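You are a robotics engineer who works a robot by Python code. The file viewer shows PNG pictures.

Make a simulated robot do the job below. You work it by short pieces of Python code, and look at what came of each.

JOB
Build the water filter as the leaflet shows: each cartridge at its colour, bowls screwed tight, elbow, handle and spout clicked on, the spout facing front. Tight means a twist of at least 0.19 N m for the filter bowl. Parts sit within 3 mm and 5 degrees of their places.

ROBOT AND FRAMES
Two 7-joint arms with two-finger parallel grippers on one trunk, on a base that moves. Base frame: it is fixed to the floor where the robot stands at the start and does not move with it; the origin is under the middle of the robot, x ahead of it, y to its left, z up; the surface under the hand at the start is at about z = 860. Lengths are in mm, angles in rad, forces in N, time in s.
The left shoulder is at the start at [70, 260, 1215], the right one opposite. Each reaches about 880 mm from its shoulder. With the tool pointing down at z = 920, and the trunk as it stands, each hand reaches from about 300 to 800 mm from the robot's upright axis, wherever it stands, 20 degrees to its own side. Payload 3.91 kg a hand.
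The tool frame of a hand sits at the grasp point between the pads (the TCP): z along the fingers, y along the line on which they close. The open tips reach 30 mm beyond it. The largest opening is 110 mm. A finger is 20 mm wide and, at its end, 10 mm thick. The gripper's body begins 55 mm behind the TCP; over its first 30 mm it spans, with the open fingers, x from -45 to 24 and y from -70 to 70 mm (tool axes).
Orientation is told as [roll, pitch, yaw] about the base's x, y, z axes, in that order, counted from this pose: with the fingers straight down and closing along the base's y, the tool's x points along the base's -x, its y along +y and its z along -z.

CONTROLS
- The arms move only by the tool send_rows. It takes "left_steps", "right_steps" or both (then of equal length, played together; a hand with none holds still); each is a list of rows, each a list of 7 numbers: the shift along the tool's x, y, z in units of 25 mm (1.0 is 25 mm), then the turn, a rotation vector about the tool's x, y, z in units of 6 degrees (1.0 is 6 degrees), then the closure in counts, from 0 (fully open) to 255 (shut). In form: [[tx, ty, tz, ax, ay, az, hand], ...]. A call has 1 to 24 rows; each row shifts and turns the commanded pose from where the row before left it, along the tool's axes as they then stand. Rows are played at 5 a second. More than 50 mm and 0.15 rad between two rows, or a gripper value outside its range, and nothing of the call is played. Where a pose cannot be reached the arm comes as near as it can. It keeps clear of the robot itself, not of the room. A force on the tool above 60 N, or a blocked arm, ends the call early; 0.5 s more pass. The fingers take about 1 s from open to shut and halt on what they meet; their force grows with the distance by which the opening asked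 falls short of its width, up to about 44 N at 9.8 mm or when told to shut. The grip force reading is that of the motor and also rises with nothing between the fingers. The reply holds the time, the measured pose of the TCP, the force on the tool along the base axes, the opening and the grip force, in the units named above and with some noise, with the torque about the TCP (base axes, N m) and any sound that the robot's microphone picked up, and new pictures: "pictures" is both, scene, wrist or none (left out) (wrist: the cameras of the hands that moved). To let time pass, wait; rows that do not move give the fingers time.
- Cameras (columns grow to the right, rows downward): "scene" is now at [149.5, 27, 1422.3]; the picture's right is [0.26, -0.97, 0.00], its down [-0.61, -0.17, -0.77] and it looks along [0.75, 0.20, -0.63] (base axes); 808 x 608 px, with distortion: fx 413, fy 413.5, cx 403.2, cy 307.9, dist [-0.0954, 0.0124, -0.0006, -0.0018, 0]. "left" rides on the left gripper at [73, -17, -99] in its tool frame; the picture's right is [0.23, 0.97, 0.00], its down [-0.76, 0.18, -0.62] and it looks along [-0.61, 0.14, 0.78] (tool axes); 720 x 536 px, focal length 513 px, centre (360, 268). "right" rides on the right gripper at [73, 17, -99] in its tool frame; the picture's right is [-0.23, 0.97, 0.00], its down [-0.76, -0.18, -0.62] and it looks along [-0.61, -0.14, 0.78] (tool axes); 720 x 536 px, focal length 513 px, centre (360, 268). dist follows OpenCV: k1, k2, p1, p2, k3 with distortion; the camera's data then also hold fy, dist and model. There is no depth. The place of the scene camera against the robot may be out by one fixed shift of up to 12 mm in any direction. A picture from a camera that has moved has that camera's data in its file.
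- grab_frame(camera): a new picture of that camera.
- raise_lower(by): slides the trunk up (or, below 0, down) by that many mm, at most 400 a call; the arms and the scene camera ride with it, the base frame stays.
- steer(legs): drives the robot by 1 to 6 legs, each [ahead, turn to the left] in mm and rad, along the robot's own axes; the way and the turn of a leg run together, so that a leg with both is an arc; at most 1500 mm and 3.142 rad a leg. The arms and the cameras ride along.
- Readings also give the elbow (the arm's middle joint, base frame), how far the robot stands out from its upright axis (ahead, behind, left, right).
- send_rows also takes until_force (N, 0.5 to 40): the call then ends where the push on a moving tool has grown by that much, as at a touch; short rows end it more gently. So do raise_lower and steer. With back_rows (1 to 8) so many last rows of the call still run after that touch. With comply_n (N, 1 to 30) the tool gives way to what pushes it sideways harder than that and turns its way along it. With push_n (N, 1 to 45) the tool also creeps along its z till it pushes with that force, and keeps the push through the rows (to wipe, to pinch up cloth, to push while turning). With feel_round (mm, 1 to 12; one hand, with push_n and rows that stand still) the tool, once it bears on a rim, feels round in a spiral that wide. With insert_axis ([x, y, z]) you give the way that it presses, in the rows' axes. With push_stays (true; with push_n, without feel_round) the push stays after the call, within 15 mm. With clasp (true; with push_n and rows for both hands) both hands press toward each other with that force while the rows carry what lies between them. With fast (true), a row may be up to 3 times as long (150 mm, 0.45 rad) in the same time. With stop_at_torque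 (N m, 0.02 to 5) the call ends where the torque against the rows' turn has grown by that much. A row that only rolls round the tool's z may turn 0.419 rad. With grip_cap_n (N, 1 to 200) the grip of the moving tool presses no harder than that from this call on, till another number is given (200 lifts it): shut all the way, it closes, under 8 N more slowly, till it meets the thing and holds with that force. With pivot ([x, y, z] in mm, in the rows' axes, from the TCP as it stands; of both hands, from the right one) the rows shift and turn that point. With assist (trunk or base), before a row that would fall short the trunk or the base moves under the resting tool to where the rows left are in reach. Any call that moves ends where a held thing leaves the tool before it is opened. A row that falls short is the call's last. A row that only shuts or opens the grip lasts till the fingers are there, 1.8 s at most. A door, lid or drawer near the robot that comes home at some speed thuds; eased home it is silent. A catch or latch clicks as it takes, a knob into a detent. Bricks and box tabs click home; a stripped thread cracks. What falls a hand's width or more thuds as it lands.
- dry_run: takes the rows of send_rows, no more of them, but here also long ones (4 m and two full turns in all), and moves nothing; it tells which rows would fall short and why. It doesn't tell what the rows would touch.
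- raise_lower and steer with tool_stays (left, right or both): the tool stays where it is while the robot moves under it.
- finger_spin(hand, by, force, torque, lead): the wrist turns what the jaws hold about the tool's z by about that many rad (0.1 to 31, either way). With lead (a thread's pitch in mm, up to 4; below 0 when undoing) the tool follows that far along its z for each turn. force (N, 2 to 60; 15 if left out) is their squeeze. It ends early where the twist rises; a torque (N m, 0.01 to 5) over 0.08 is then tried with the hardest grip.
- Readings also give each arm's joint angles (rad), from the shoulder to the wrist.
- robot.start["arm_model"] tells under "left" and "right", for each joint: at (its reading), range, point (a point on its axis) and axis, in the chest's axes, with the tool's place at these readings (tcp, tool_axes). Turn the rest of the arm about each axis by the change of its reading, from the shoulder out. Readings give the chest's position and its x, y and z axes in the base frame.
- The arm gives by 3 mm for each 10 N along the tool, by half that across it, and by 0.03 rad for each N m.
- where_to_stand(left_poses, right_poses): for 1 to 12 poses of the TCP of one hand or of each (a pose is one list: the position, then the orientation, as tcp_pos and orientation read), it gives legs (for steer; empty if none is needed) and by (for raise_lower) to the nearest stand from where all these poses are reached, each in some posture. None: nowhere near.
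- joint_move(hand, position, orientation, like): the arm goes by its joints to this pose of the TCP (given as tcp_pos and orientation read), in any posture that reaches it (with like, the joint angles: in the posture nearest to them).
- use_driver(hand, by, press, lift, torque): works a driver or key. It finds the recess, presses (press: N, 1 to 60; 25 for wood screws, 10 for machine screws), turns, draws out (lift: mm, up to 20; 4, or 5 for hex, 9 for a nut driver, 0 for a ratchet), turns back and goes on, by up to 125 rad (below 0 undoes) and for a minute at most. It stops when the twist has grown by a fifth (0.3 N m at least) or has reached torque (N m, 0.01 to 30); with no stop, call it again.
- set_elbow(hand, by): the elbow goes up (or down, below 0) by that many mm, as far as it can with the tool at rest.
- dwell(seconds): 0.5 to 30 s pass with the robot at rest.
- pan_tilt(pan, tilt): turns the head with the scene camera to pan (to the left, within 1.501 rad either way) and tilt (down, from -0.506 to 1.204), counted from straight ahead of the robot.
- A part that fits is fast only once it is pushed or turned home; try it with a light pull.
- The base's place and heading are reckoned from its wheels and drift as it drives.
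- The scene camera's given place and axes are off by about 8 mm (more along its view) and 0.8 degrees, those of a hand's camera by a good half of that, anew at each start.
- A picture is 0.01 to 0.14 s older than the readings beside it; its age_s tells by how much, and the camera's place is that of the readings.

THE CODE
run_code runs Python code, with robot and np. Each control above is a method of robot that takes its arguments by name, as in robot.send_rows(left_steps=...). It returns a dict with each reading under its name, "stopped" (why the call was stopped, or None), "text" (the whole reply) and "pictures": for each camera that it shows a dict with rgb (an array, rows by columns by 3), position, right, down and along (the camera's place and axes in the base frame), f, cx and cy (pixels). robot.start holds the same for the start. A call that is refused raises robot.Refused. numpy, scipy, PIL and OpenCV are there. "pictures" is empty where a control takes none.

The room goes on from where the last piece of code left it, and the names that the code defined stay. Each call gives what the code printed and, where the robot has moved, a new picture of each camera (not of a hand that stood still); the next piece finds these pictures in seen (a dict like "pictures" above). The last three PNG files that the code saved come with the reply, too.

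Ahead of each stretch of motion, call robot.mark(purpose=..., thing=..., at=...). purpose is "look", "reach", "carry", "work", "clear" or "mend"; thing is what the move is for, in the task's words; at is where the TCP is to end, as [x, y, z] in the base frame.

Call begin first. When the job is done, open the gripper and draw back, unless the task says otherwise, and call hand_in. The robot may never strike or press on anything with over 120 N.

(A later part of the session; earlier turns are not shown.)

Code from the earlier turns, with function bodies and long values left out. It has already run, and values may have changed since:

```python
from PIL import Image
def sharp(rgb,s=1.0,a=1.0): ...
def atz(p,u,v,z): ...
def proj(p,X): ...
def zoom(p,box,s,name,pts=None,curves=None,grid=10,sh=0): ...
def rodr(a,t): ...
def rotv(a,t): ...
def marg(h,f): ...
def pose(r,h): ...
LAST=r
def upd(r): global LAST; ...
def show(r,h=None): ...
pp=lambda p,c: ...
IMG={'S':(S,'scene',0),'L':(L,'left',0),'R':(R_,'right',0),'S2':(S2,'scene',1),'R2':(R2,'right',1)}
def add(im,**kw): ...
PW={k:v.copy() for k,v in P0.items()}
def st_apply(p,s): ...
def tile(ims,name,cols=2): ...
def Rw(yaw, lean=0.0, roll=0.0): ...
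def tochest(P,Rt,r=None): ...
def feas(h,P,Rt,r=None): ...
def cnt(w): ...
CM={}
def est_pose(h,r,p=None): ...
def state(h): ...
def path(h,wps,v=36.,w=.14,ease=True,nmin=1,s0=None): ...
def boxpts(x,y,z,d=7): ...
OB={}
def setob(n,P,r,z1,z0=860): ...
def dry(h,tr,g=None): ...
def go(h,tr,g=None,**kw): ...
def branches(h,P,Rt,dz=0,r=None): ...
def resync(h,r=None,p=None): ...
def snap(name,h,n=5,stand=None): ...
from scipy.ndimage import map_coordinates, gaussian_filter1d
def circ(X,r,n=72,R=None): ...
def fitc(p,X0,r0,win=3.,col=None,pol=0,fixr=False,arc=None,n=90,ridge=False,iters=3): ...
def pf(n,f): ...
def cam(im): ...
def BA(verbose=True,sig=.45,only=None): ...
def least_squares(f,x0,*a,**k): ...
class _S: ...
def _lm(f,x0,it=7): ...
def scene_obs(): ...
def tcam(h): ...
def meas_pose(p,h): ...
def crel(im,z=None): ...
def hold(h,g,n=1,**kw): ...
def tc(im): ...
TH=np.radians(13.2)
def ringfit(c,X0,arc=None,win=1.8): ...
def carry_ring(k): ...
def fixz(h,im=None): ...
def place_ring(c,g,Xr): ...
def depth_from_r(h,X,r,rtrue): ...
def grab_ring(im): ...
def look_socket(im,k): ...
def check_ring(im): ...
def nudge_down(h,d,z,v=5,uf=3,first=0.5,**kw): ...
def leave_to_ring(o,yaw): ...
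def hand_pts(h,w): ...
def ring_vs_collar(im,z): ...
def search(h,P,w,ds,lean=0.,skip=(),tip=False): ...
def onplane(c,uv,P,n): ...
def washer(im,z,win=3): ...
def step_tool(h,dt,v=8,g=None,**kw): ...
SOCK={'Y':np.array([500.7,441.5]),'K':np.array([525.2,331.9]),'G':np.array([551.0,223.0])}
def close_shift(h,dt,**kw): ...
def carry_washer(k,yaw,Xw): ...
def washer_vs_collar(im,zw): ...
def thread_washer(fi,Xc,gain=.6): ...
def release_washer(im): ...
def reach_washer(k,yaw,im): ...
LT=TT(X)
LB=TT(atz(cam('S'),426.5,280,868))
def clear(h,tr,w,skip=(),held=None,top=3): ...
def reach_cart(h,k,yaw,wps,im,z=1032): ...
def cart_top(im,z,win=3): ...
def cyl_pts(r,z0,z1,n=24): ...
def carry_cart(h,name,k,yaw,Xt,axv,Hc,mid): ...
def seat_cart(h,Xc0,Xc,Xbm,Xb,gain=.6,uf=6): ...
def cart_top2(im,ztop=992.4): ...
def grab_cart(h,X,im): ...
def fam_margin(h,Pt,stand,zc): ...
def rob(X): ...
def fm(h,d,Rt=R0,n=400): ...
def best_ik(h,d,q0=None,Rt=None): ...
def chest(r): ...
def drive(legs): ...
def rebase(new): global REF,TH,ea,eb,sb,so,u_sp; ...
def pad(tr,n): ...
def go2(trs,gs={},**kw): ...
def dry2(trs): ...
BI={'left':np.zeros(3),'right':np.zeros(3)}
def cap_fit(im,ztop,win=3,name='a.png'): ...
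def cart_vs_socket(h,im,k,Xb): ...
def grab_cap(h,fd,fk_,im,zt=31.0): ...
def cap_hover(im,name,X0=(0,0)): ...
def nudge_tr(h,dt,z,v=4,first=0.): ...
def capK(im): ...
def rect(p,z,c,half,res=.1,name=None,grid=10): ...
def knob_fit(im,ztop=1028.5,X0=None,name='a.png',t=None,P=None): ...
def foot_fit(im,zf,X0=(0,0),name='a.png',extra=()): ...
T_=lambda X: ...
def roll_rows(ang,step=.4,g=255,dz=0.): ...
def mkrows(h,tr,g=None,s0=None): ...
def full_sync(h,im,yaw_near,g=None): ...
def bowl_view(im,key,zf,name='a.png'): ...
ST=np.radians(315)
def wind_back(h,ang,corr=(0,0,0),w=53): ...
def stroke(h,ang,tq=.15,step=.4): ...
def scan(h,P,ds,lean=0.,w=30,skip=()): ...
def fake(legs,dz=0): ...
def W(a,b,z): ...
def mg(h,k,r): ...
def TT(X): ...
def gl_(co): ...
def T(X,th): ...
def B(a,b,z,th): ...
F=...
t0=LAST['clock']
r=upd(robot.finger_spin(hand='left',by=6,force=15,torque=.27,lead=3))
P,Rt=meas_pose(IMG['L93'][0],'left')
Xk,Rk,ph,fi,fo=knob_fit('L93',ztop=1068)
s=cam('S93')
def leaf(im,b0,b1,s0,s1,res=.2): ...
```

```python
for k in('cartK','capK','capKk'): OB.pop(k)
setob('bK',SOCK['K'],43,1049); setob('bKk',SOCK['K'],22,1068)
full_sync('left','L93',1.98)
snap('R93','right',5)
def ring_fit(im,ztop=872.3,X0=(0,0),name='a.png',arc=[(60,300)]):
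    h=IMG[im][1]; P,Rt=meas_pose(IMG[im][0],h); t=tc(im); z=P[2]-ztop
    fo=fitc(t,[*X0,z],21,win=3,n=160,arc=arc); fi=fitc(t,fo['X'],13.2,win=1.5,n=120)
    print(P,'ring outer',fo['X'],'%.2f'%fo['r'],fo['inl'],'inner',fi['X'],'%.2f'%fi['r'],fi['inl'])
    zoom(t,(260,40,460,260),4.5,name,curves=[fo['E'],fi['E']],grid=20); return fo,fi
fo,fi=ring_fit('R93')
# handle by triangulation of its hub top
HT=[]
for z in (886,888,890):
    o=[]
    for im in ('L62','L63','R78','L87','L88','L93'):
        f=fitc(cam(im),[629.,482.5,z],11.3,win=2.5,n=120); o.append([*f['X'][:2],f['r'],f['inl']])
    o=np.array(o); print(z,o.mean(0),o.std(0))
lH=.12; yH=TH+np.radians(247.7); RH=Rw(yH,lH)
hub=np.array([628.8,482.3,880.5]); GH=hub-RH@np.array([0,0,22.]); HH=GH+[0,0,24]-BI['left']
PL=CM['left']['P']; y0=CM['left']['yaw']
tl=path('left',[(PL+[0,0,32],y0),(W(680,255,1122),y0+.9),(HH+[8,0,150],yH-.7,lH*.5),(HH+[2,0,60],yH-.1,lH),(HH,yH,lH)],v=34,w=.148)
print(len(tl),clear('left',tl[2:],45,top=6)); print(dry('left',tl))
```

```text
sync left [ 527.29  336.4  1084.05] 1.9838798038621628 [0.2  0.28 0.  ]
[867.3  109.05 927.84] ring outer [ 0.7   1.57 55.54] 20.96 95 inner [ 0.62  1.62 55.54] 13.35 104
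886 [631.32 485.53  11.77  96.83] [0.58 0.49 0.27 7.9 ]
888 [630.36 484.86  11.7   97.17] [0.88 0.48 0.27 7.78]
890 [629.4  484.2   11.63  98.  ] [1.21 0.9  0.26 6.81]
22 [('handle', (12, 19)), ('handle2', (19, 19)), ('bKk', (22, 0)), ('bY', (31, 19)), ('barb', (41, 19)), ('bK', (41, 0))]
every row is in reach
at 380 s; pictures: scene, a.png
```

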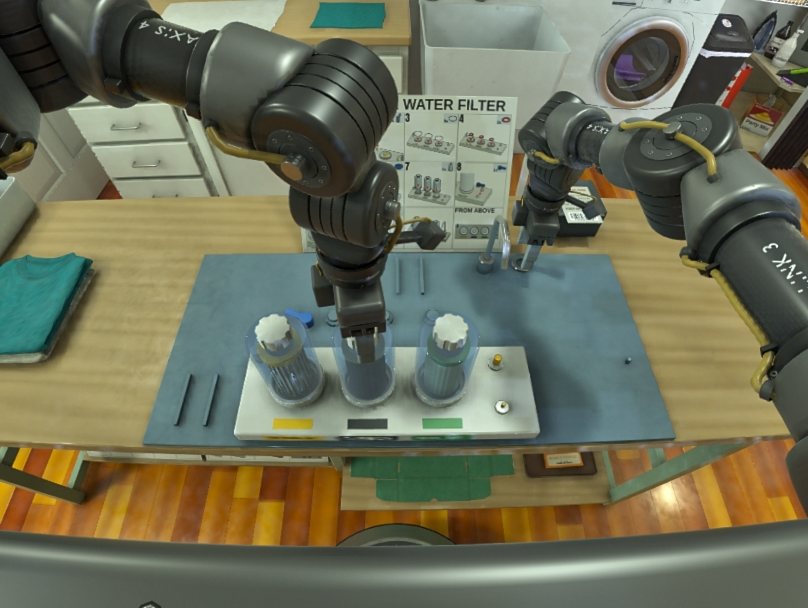

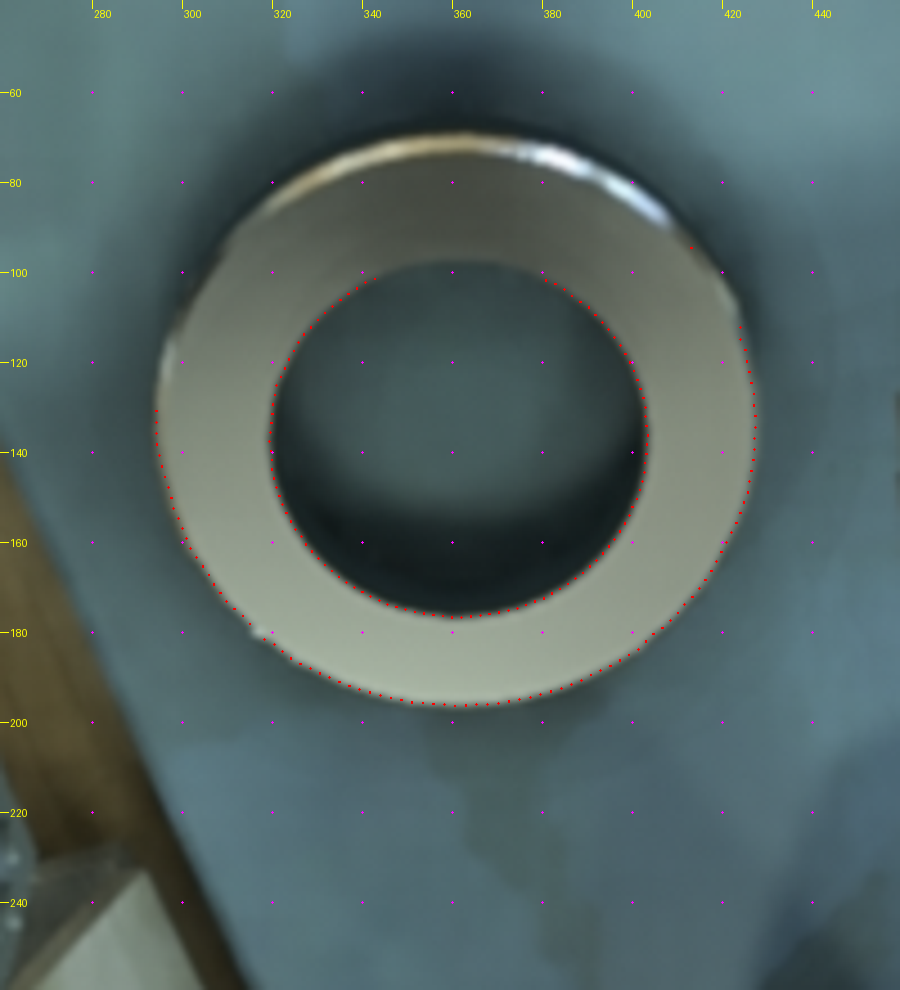

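```python
hub=np.array([631.,485.2,879.5]); GH=hub-RH@np.array([0,0,22.]); HH=GH+[0,0,22]-BI['left']
tl=path('left',[(PL+[0,0,32],y0),(W(680,255,1122),y0+.9),(HH+[8,0,150],yH-.7,lH*.5),(HH+[2,0,60],yH-.1,lH),(HH,yH,lH)],v=34,w=.148)
GRg=CM['right']['P']+Rw(CM['right']['yaw'])@np.array([.65,1.6,0])*.7; GRg[2]=902.5
tr=path('right',[(GRg,)],v=6); tr=np.vstack([[state('right')]*(len(tl)-len(tr)),tr])
print(clear('right',tr,54,top=3),clear('left',tl[2:],45,top=4))
robot.mark(purpose='reach',thing='handle',at=[float(x) for x in GH])
r=go2({'left':tl,'right':tr},{'left':np.concatenate([[cnt(64)]*4,np.linspace(cnt(64),cnt(40),8)]),'right':np.concatenate([[cnt(58)]*(len(tl)-6),np.linspace(cnt(58),cnt(52),6)])})
snap('L94','left',5); snap('R94','right',5)
fo,fi=ring_fit('R94',name='b.png')
c=crel('L94'); f=fitc(c,[631,485.2,886.5],11.6,win=3,n=120); print(f['X'],f['r'],f['inl'],c['zb'])
zoom(c,(260,0,480,230),4.5,'a.png',curves=[f['E']],grid=20)
```

```text
[('leaflet', (20, 21)), ('spout0', (22, 0)), ('spout2', (23, 21))] [('handle', (10, 19)), ('handle2', (15, 19)), ('bKk', (22, 0)), ('bY', (34, 19))]
t=385.5 stop=None
 left pos [630.4, 487.3, 922.8] ori [0.004, -0.122, -1.728] F [-1.2, 0.1, 0.2] M [0.0, 0.0, 0.01] w 39.4 g 0.0 q [1.506, 0.379, -1.97, 1.508, -1.061, 0.052, 0.745]
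 right pos [865.3, 108.0, 901.7] ori [0.0, -0.001, 1.732] F [1.2, 0.5, -0.4] M [0.01, 0.03, 0.0] w 52.2 g 0.1 q [1.435, 0.093, -2.32, 0.529, -0.998, 0.55, 0.731] 
 left joints allow a turn about the tool's z of: [4.014, -2.443] | right joints allow a turn about the tool's z of: [2.443, -4.014] | robot x, y, heading: [144.8, 199.1, 0.242] | chest position: [147.2, 202.7, 1322.4]
left err [-1.7  -1.7  -0.04] [-0.15 -0.21 -0.32]
right err [-1.28 -2.38 -0.8 ] [ 0.06  0.01 -0.35]
[866.45 108.36 902.28] ring outer [ 0.13  0.56 29.98] 20.91 102 inner [ 0.25  0.6  29.98] 13.40 120
[631.78 484.6  886.5 ] 12.010073401059316 79 0.9801821002560018
at 385 s; pictures: scene, right, left, b.png, a.png
```

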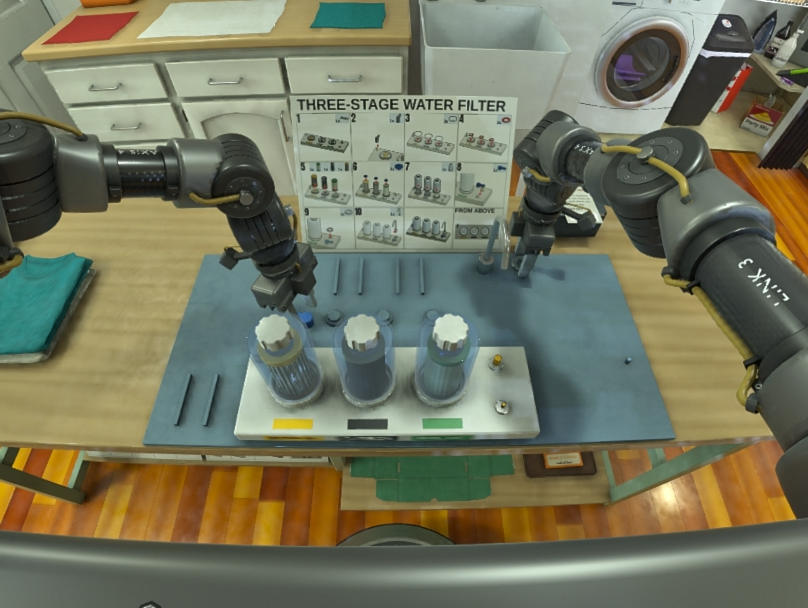

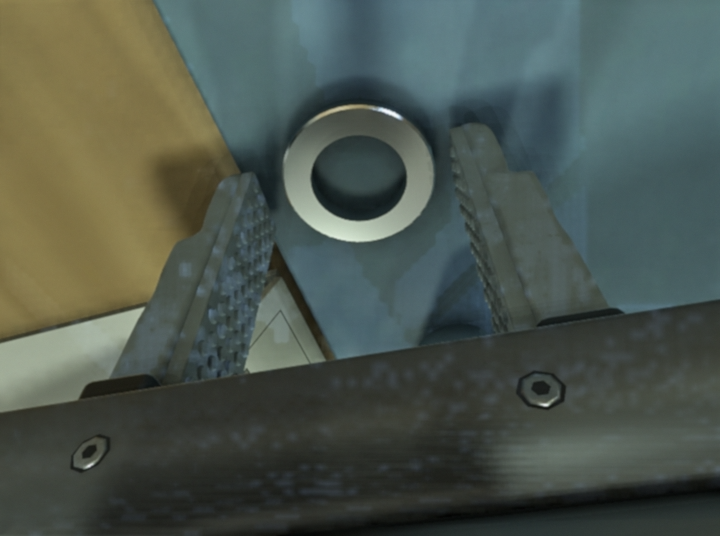

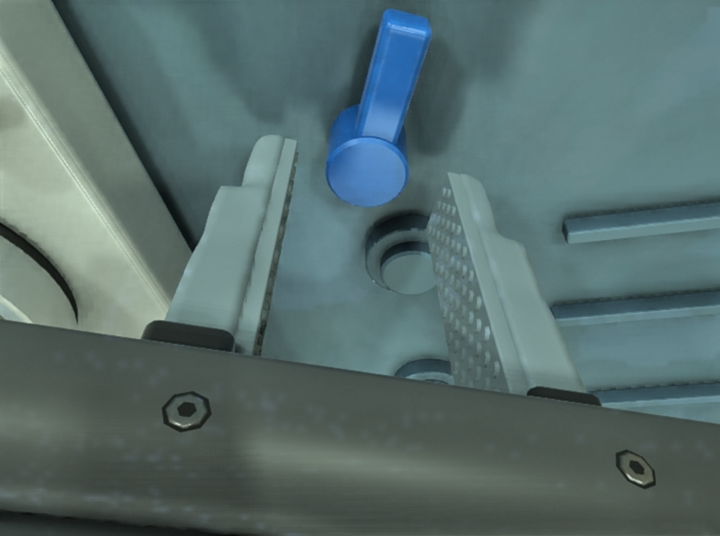

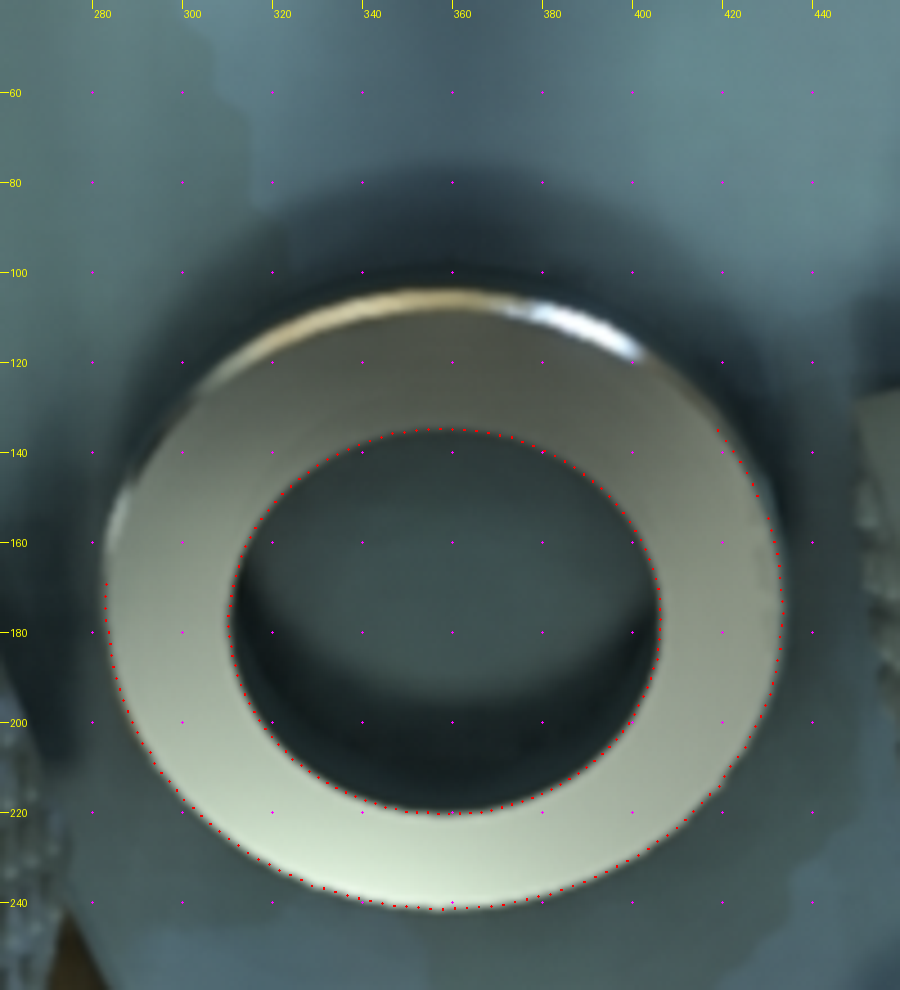

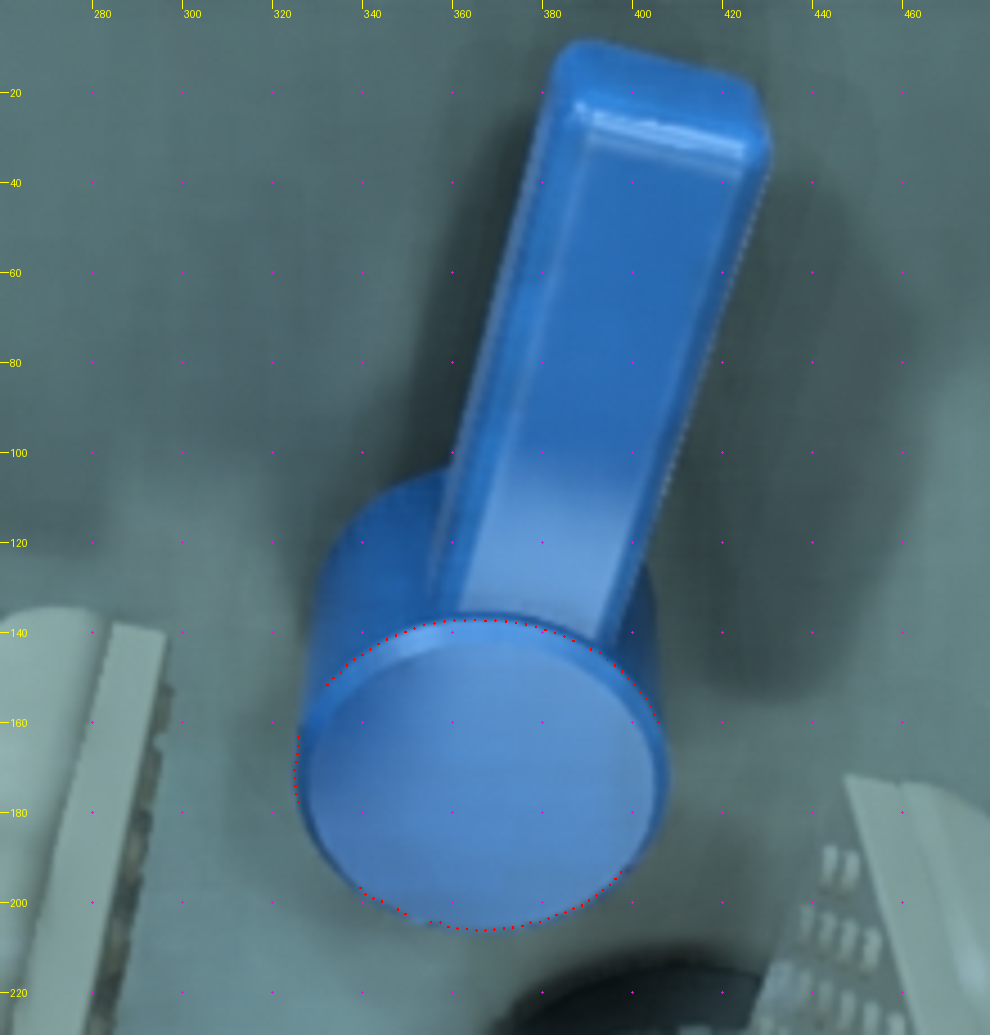

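```python
c=crel('L94')
for z in (884,886):
    a1,a2,b1,b2=[atz(c,u,v,z) for u,v in((389,32),(361.5,134.5),(424,39),(391,140))]
    d1=a1-a2; d2=b1-b2; m1=(a1+b1)/2; m2=(a2+b2)/2
    print(z,np.degrees(np.arctan2(d1[1],d1[0])),np.degrees(np.arctan2(d2[1],d2[0])),'mid',m1,m2,'az from hub',np.degrees(np.arctan2(m1[1]-f['X'][1],m1[0]-f['X'][0])),'w',np.linalg.norm(a1-b1))
print('tool x azimuth',np.degrees(np.arctan2(c['Rt'][1,0],c['Rt'][0,0])))
# hub height: bottom outline
for zb_ in (868.3,): zoom(c,(300,80,440,220),7,'a.png',curves=[proj(c,circ([*f['X'][:2],868.3],12,120)),proj(c,circ(f['X'],12,120))],grid=20)
t=tc('R94'); P,Rt=meas_pose(IMG['R94'][0],'right'); tb=dict(t,rgb=np.clip((t['rgb']/255.)**.5*300,0,255).astype('uint8'))
zoom(tb,(270,80,450,260),5.5,'b.png',curves=[proj(t,circ([.2,.6,P[2]-868.3],20.9,120)),proj(t,circ([.2,.6,P[2]-868.3],13.4,80))],grid=20)
```

```text
884 80.69432237083844 80.27654958486463 mid [638.47 523.51 884.  ] [633.73 495.21 884.  ] az from hub 80.2438924068023 w 8.673146050823483
886 80.69432237083831 80.27654958486461 mid [638.28 524.28 886.  ] [633.62 496.43 886.  ] az from hub 80.69348885477038 w 8.536229922793881
tool x azimuth 80.9997648707729
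at 385 s; pictures: a.png, b.png
```

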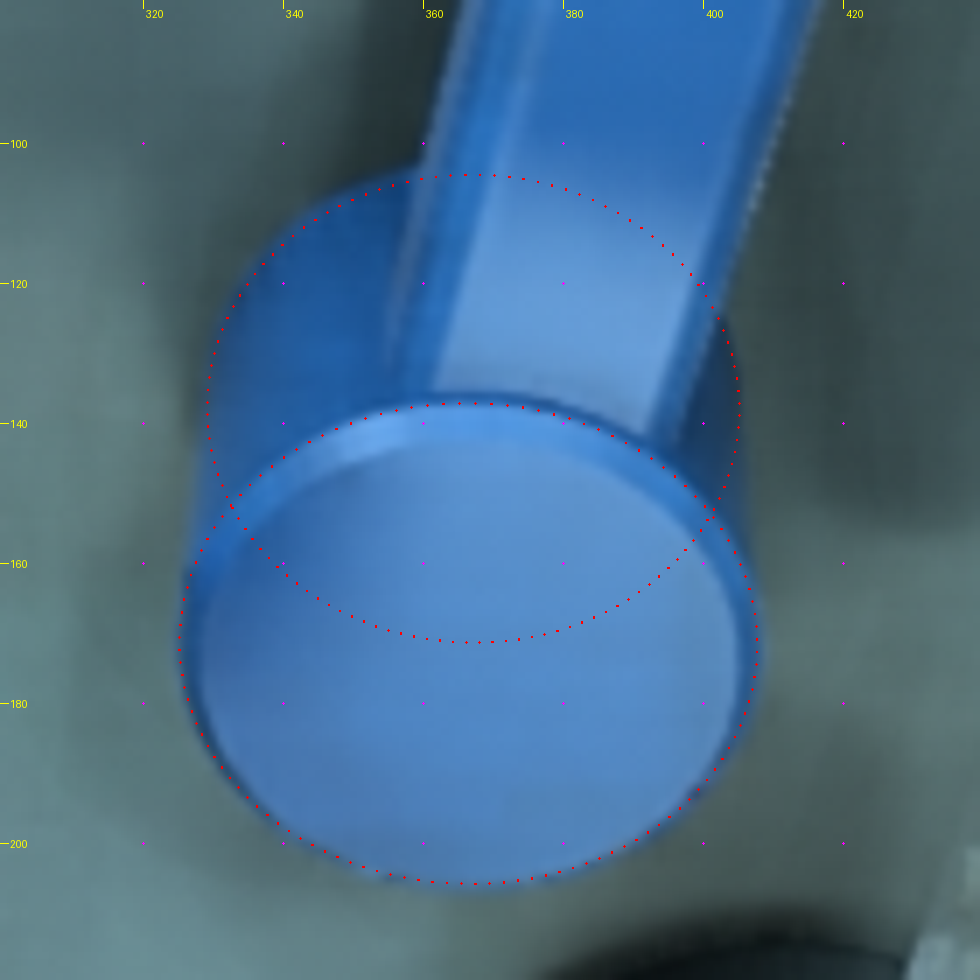

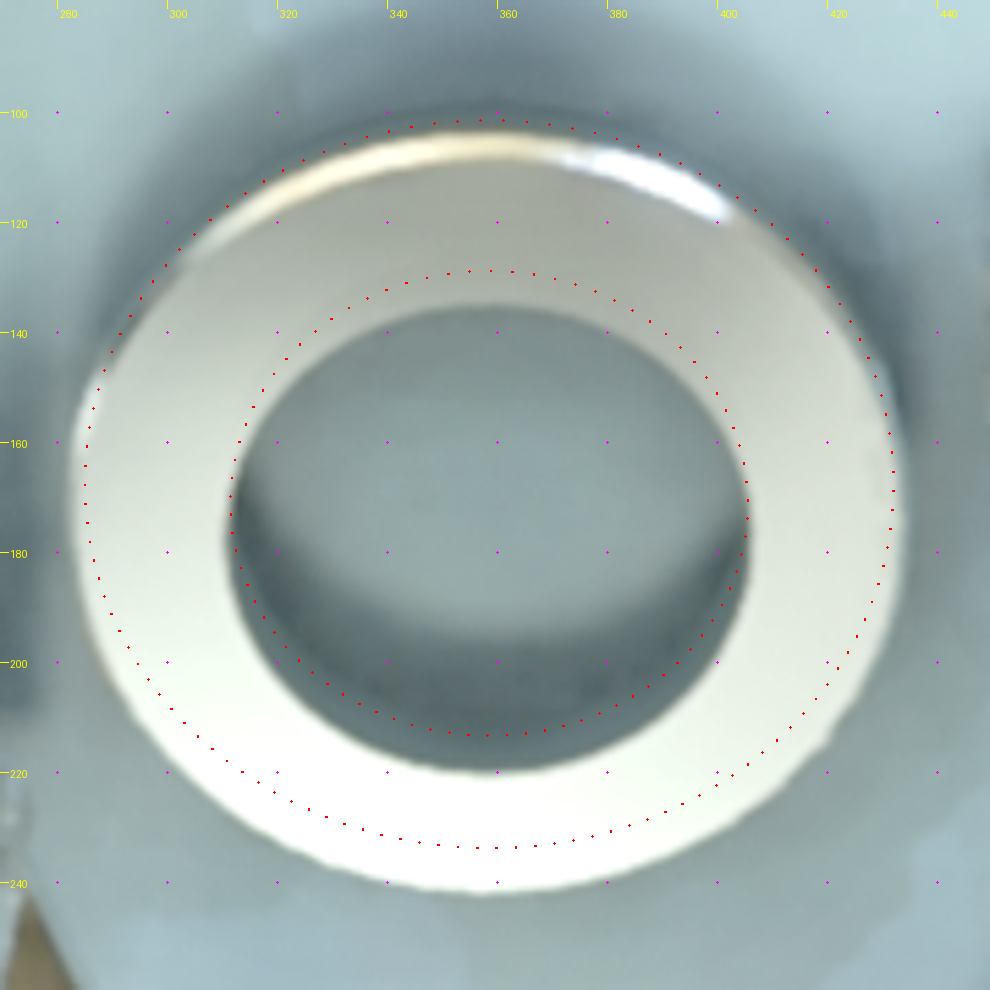

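```python
hub=np.array([631.5,484.4,880.3]); GH=hub-RH@np.array([0,0,22.]); GH[2]-=.5
tl=path('left',[(GH,)],v=8)
GRg=CM['right']['P']+Rw(CM['right']['yaw'])@np.array([.15,.55,0])*.5; GRg[2]=CM['right']['P'][2]-2.3
tr=path('right',[(GRg,)],v=1,nmin=len(tl))[-len(tl):]
r=go2({'left':tl,'right':tr},{'left':np.linspace(cnt(40),cnt(34),len(tl))})
snap('L95','left',4); snap('R95','right',4)
fo,fi=ring_fit('R95',ztop=873.3,name='b.png')
c=crel('L95'); f=fitc(c,[631.5,484.5,886.5],12,win=2.5,n=120); Xt=c['Rt'].T@(f['X']-[0,0,6.2]-c['tcp']); print(f['X'],f['r'],f['inl'],c['zb'],'hub mid in tool',Xt)
zoom(c,(260,30,480,270),4.2,'a.png',curves=[f['E']],grid=20)
```

```text
t=386.9 stop=None
 left pos [630.0, 486.6, 902.7] ori [0.004, -0.123, -1.728] F [-0.5, -1.0, 0.3] M [0.02, -0.04, -0.01] w 34.3 g 0.0 q [1.48, 0.358, -2.009, 1.47, -1.011, 0.051, 0.733]
 right pos [865.9, 108.2, 900.4] ori [0.0, -0.001, 1.732] F [-0.2, -0.5, -0.8] M [-0.03, -0.01, -0.01] w 52.2 g 0.1 q [1.431, 0.093, -2.32, 0.529, -0.997, 0.548, 0.731] 
 left joints allow a turn about the tool's z of: [4.014, -2.443] | right joints allow a turn about the tool's z of: [2.443, -4.014] | robot x, y, heading: [144.8, 199.1, 0.242] | chest position: [147.2, 202.7, 1322.0]
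left err [-1.9  -0.4   1.06] [-0.2  -0.2  -0.32]
right err [-0.43 -2.06  0.2 ] [ 0.06  0.01 -0.35]
[865.91 108.14 900.44] ring outer [ 0.45  0.3  27.14] 20.75 103 inner [ 0.58  0.35 27.14] 13.30 119
[631.32 483.52 886.5 ] 12.22079010230906 95 0.9460230011359272 hub mid in tool [-0.79 -0.12 22.55]
at 387 s; pictures: scene, left, b.png, a.png
```

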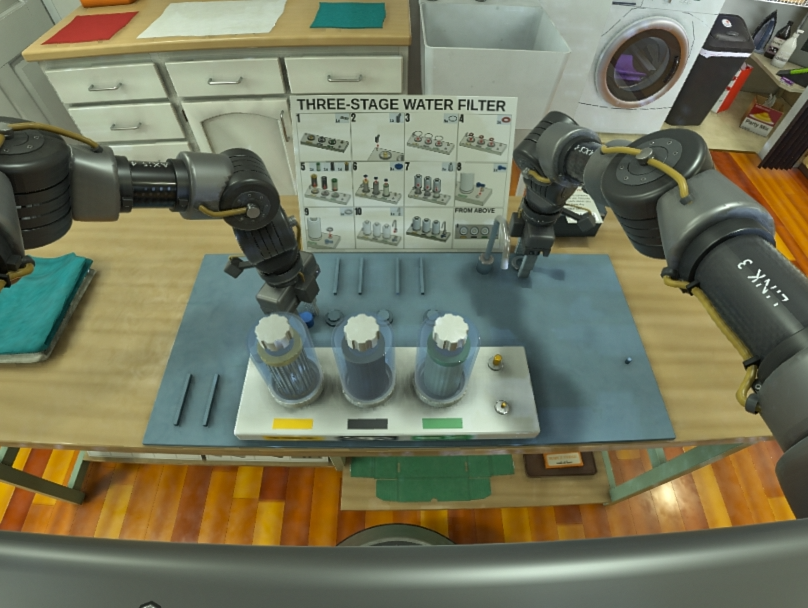

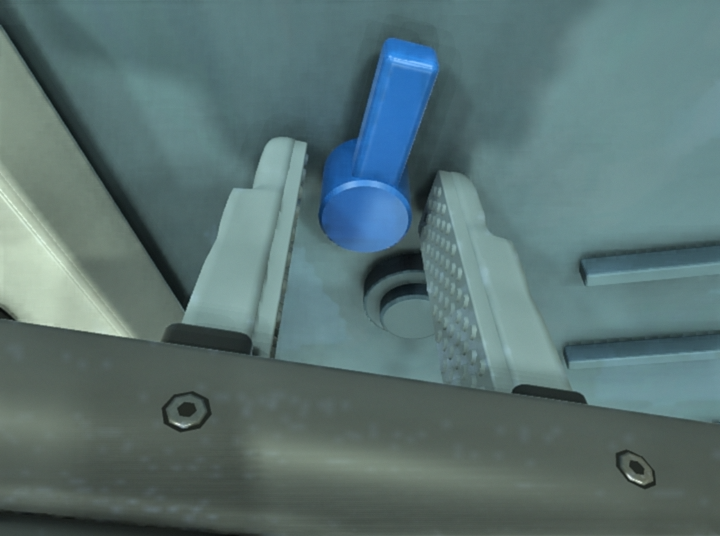

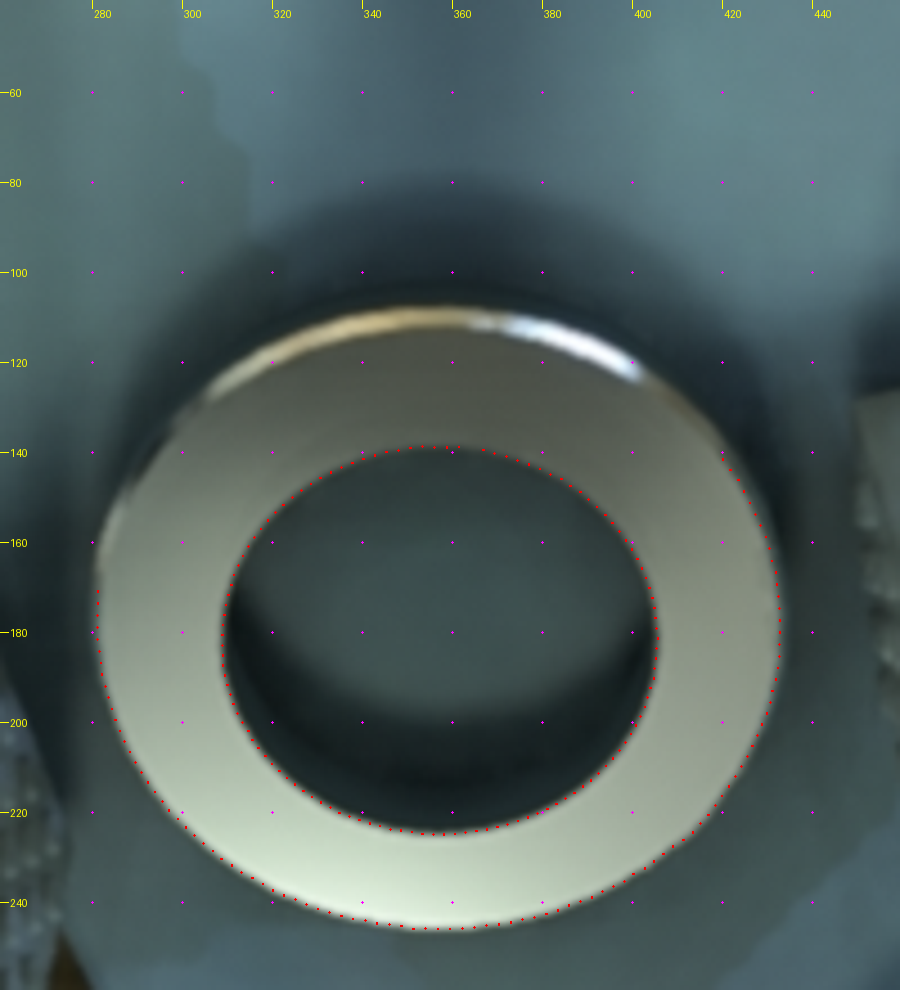

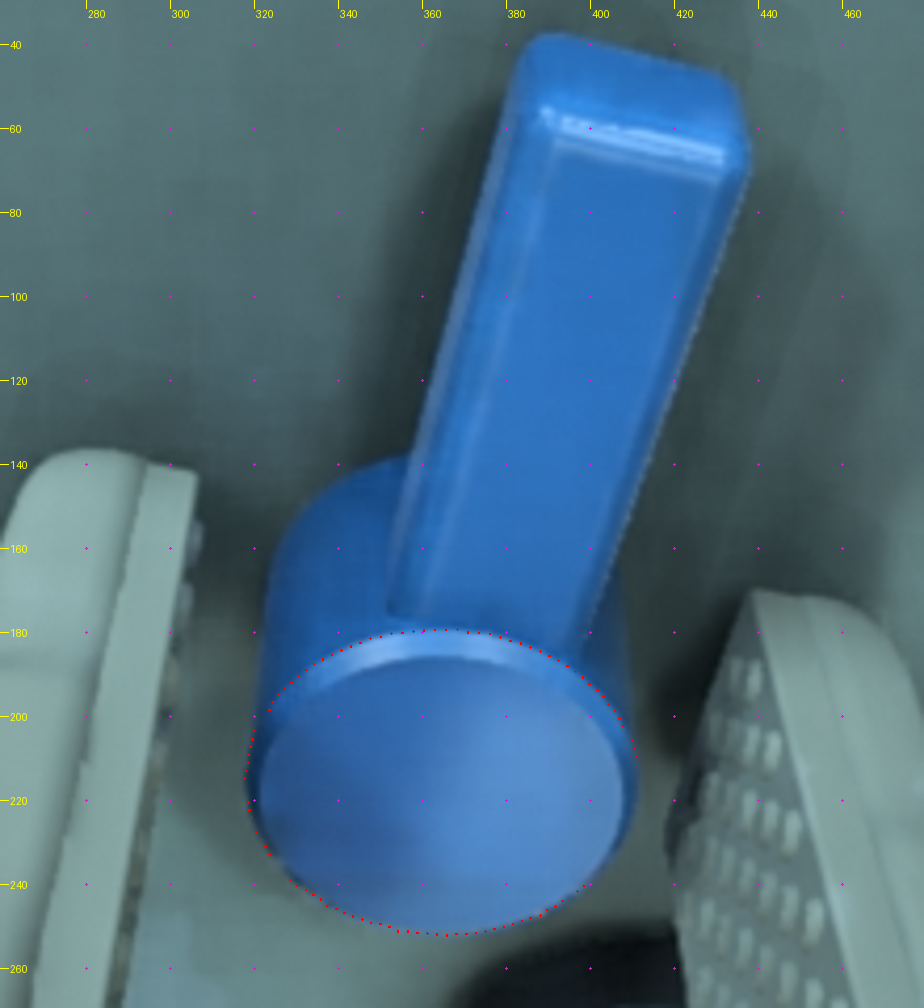

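```python
sr=state('right'); sr[2]-=.8; sl=state('left')
r=go2({'left':np.array([sl,sl]),'right':np.array([sr,sr])},{'left':[CM['left']['g'],255],'right':[CM['right']['g'],255]},grip_cap_n=25)
snap('L96','left',5); snap('R96','right',5)
fo,fi=ring_fit('R96',ztop=873.3,name='b.png',arc=[(-50,50),(130,230)])
ringT=fi['X'].copy(); zbRing=meas_pose(IMG['R96'][0],'right')[0][2]-868.3
c=crel('L96'); f=fitc(c,[631.3,483.6,887.3],12,win=2,n=120,fixr=True); print(f['X'],f['r'],f['inl'],c['zb'])
hubT=c['Rt'].T@(np.array([*f['X'][:2],868.3])-c['tcp']); upT=c['Rt'].T@np.array([0,0,1.]); print('hub bottom in tool',hubT,upT,'ring',ringT,zbRing)
zoom(c,(260,30,480,270),4.2,'a.png',curves=[f['E'],proj(c,circ([*f['X'][:2],868.3],12,90))],grid=20)
```

```text
t=388.1 stop=None
 left pos [629.8, 486.5, 902.2] ori [0.002, -0.123, -1.728] F [-0.4, -0.9, 1.1] M [-0.01, 0.04, -0.02] w 23.3 g 25.6 q [1.48, 0.358, -2.009, 1.468, -1.011, 0.051, 0.731]
 right pos [864.7, 109.3, 899.8] ori [0.002, -0.001, 1.732] F [-1.2, 0.9, 0.5] M [0.0, -0.02, 0.02] w 39.6 g 21.6 q [1.431, 0.093, -2.32, 0.527, -0.998, 0.548, 0.731] 
 left joints allow a turn about the tool's z of: [4.014, -2.443] | right joints allow a turn about the tool's z of: [2.443, -4.014] | robot x, y, heading: [144.8, 199.1, 0.242] | chest position: [147.1, 202.6, 1322.0]
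left err [-2.1  -0.5   0.56] [-0.19 -0.09 -0.33]
right err [-1.63 -0.96  0.4 ] [ 0.04  0.12 -0.35]
[865.41 108.32 900.18] ring outer [ 0.81 -0.23 26.88] 21.24 83 inner [ 0.48 -0.25 26.88] 13.34 120
[631.63 484.3  887.3 ] 12 69 0.6214799216364781
hub bottom in tool [ 1.46  0.07 34.04] [-0.12  0.   -0.99] ring [ 0.48 -0.25 26.88] 31.876529218463133
at 388 s; pictures: scene, right, left, b.png, a.png
```

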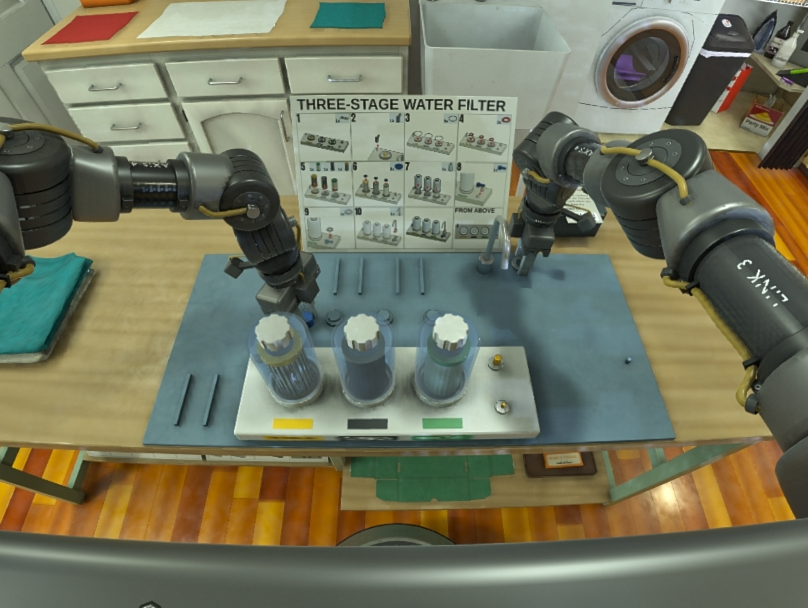

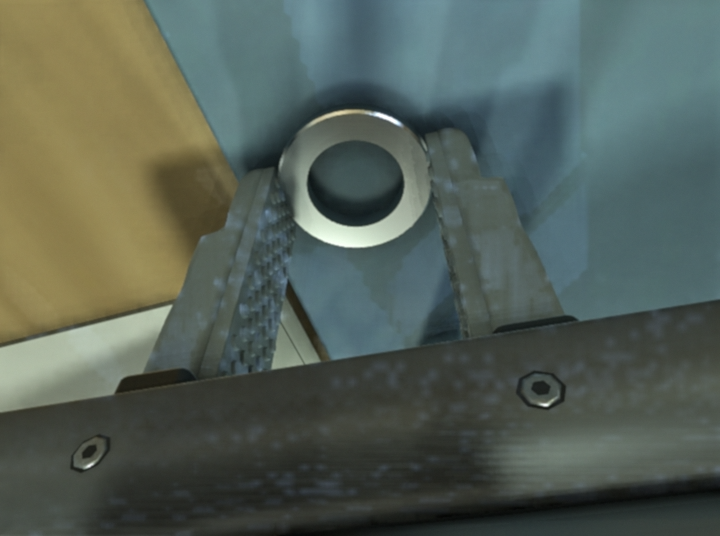

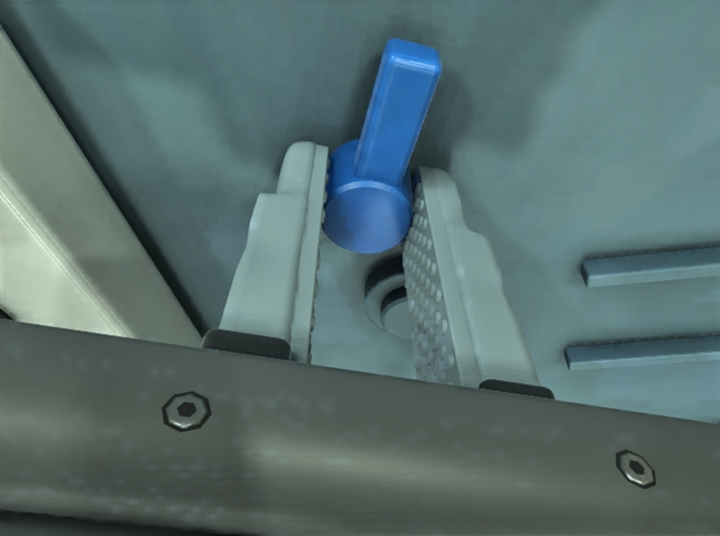

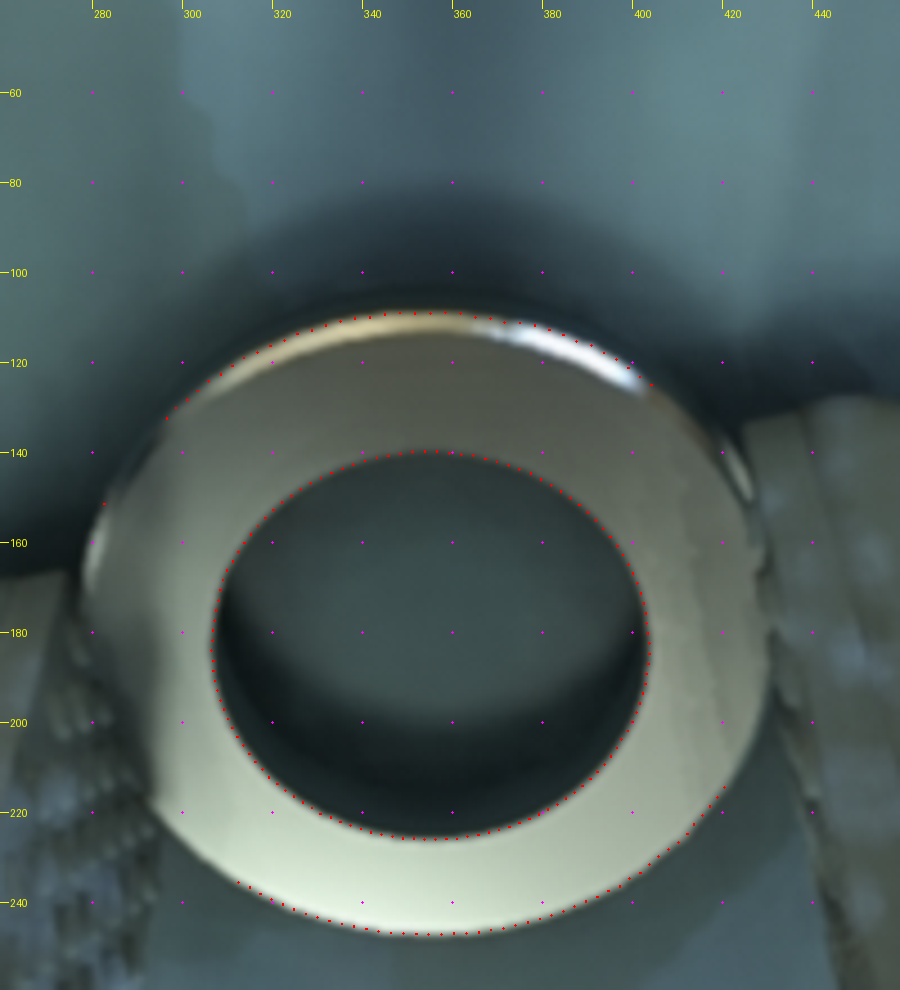

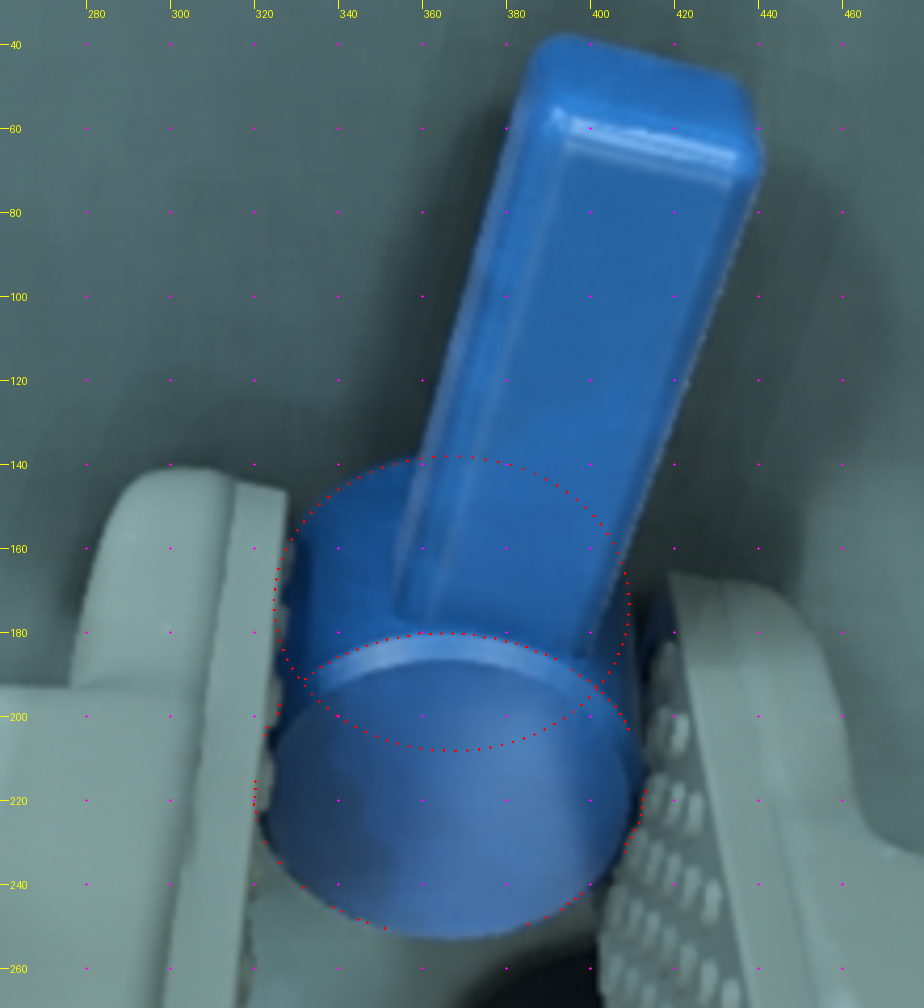

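```python
for k in('handle','handle2'): OB.pop(k,None)
TURN=-.48; rc=np.array([144.8,199.1,0]); Rz=rodr([0,0,1],-TURN)
yF=CM['left']['yaw']-np.radians(80.5+76.6); RF=Rw(yF,lH)
GF=np.array([*PW['hstub'][:2],909.])-RF@hubT; print('final tcp',GF,yF-TH)
Hpost=np.array([GF[0],GF[1],1118])+W(0,-8,0); Hpre=rc+Rz@(Hpost-rc)
PL=CM['left']['P']; y0=CM['left']['yaw']; ypre=yF-TURN
tl=path('left',[(PL+[0,0,28],y0,lH),(PL+[2,-4,120],y0-.55,lH),(W(690,275,1112),y0-1.3,lH),(Hpre,ypre,lH)],v=36,w=.148)
heldH=np.vstack([cyl_pts(12,15,34),[[42,y,z] for y in(-6,6) for z in(10,20)]])
PR=CM['right']['P']
tr=path('right',[(PR+[0,0,25],),(W(835,-118,965),),(W(770,-135,1010),)],v=22)
print(len(tl),clear('left',tl[1:],24,held=heldH,top=4)); print(len(tr),clear('right',tr,42,top=4)); print(dry2({'left':tl,'right':tr}))
# sweep during the turn
for h,s in(('left',tl[-1]),('right',tr[-1])):
    sw=[np.array([*(rc+rodr([0,0,1],a)@(s[:3]-rc)),s[3]+a,s[4]]) for a in np.linspace(0,TURN,12)]
    print(h,clear(h,sw,42,held=heldH if h=='left' else None,top=3),TT(sw[-1][:3]))
print([l for l in LAST['text'].split('\n') if 'stands out' in l or 'elbow' in l])
rF=fake([(0,TURN)])
for z in (1118,1050,1000,960,940,930): print(z,feas('left',[GF[0],GF[1],z],RF,rF))
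```

```text
final tcp [533.65 123.52 942.97] 1.5812683023068625
19 [('bKk', (15, 15)), ('bK', (33, 14)), ('bY', (34, 0)), ('bGk', (34, 17))]
10 [('leaflet', (20, 0)), ('spout0', (23, 1)), ('spout2', (23, 1)), ('spout1', (24, 1))]
every row is in reach
left [('bGk', (15, 5)), ('bKk', (16, 0)), ('bG', (34, 6))] [ 547.72  -13.81 1118.  ]
right [('spout3', (68, 0)), ('spout4', (68, 0)), ('spout5', (68, 0))] [ 568.27 -370.65 1010.  ]
['left_elbow: [481.1, 658.8, 1273.6]', 'right_elbow: [638.9, 39.9, 1249.3]', 'stands out: [735.0, 284.0, 446.0, 357.0]']
1118 (array([ 2.03, -0.05, -1.91,  1.96, -1.14,  0.39, -0.67]), np.float64(0.32752376199383426))
1050 (array([ 1.92, -0.1 , -2.03,  1.93, -1.07,  0.25, -0.67]), np.float64(0.30022751183834445))
1000 (array([ 1.75, -0.1 , -2.03,  1.87, -1.14,  0.13, -0.72]), np.float64(0.301025536117918))
960 (array([ 1.64, -0.1 , -2.04,  1.81, -1.17,  0.05, -0.77]), np.float64(0.29321655835805593))
940 (array([ 1.59, -0.11, -2.06,  1.77, -1.17,  0.01, -0.79]), np.float64(0.29385993543227))
930 (array([ 1.6 , -0.12, -2.11,  1.76, -1.12,  0.01, -0.79]), np.float64(0.27767959081771304))
at 388 s; pictures: scene
```

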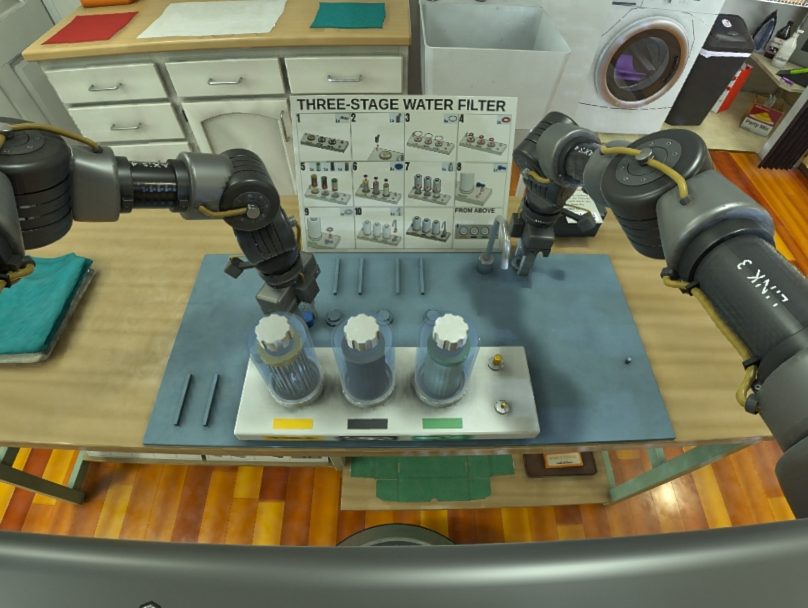

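```python
Hpre[2]=1126
tl=path('left',[(PL+[0,0,28],y0,lH),(PL+[2,-4,125],y0-.55,lH),(W(690,275,1118),y0-1.3,lH),(Hpre,ypre,lH)],v=36,w=.148)
robot.mark(purpose='carry',thing='handle',at=[float(x) for x in GF])
r=go2({'left':tl,'right':tr})
snap('L97','left',3); snap('R97','right',3); snap('S97','scene',6)
for a,b_,n in(('L96','L97','a.png'),('R96','R97','b.png')):
    A_=IMG[a][0]['rgb'][20:280,250:470]; B_=IMG[b_][0]['rgb'][20:280,250:470]; Image.fromarray(np.hstack([A_,B_])).resize((1100,650),Image.BICUBIC).save(n)
print([l for l in LAST['text'].split('\n') if 'stands out' in l or 'elbow' in l])
```

```text
t=392.4 stop=None
 left pos [527.7, 305.0, 1126.6] ori [0.001, -0.119, 2.291] F [-0.2, -0.9, 0.5] M [-0.02, -0.02, 0.01] w 23.3 g 25.8 q [2.046, -0.059, -1.895, 1.944, -1.148, 0.41, -0.675]
 right pos [778.8, 48.6, 1009.9] ori [0.002, -0.001, 1.732] F [0.5, 0.5, 0.1] M [-0.02, 0.02, -0.01] w 39.6 g 21.2 q [1.716, 0.553, -2.037, 1.482, -1.192, 0.157, 1.004] 
 left joints allow a turn about the tool's z of: [2.443, -3.665] | right joints allow a turn about the tool's z of: [2.094, -4.189] | robot x, y, heading: [144.8, 199.1, 0.242] | chest position: [148.1, 203.5, 1322.6]
left err [-2.17 -0.59  0.6 ] [-0.08  0.   -0.47]
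right err [-1.32 -1.79 -0.1 ] [ 0.04  0.12 -0.35]
['left_elbow: [496.5, 500.7, 1484.5]', 'right_elbow: [642.0, -128.7, 1356.0]', 'stands out: [636.0, 284.0, 323.0, 518.0]']
at 392 s; pictures: scene, right, left, a.png, b.png
```

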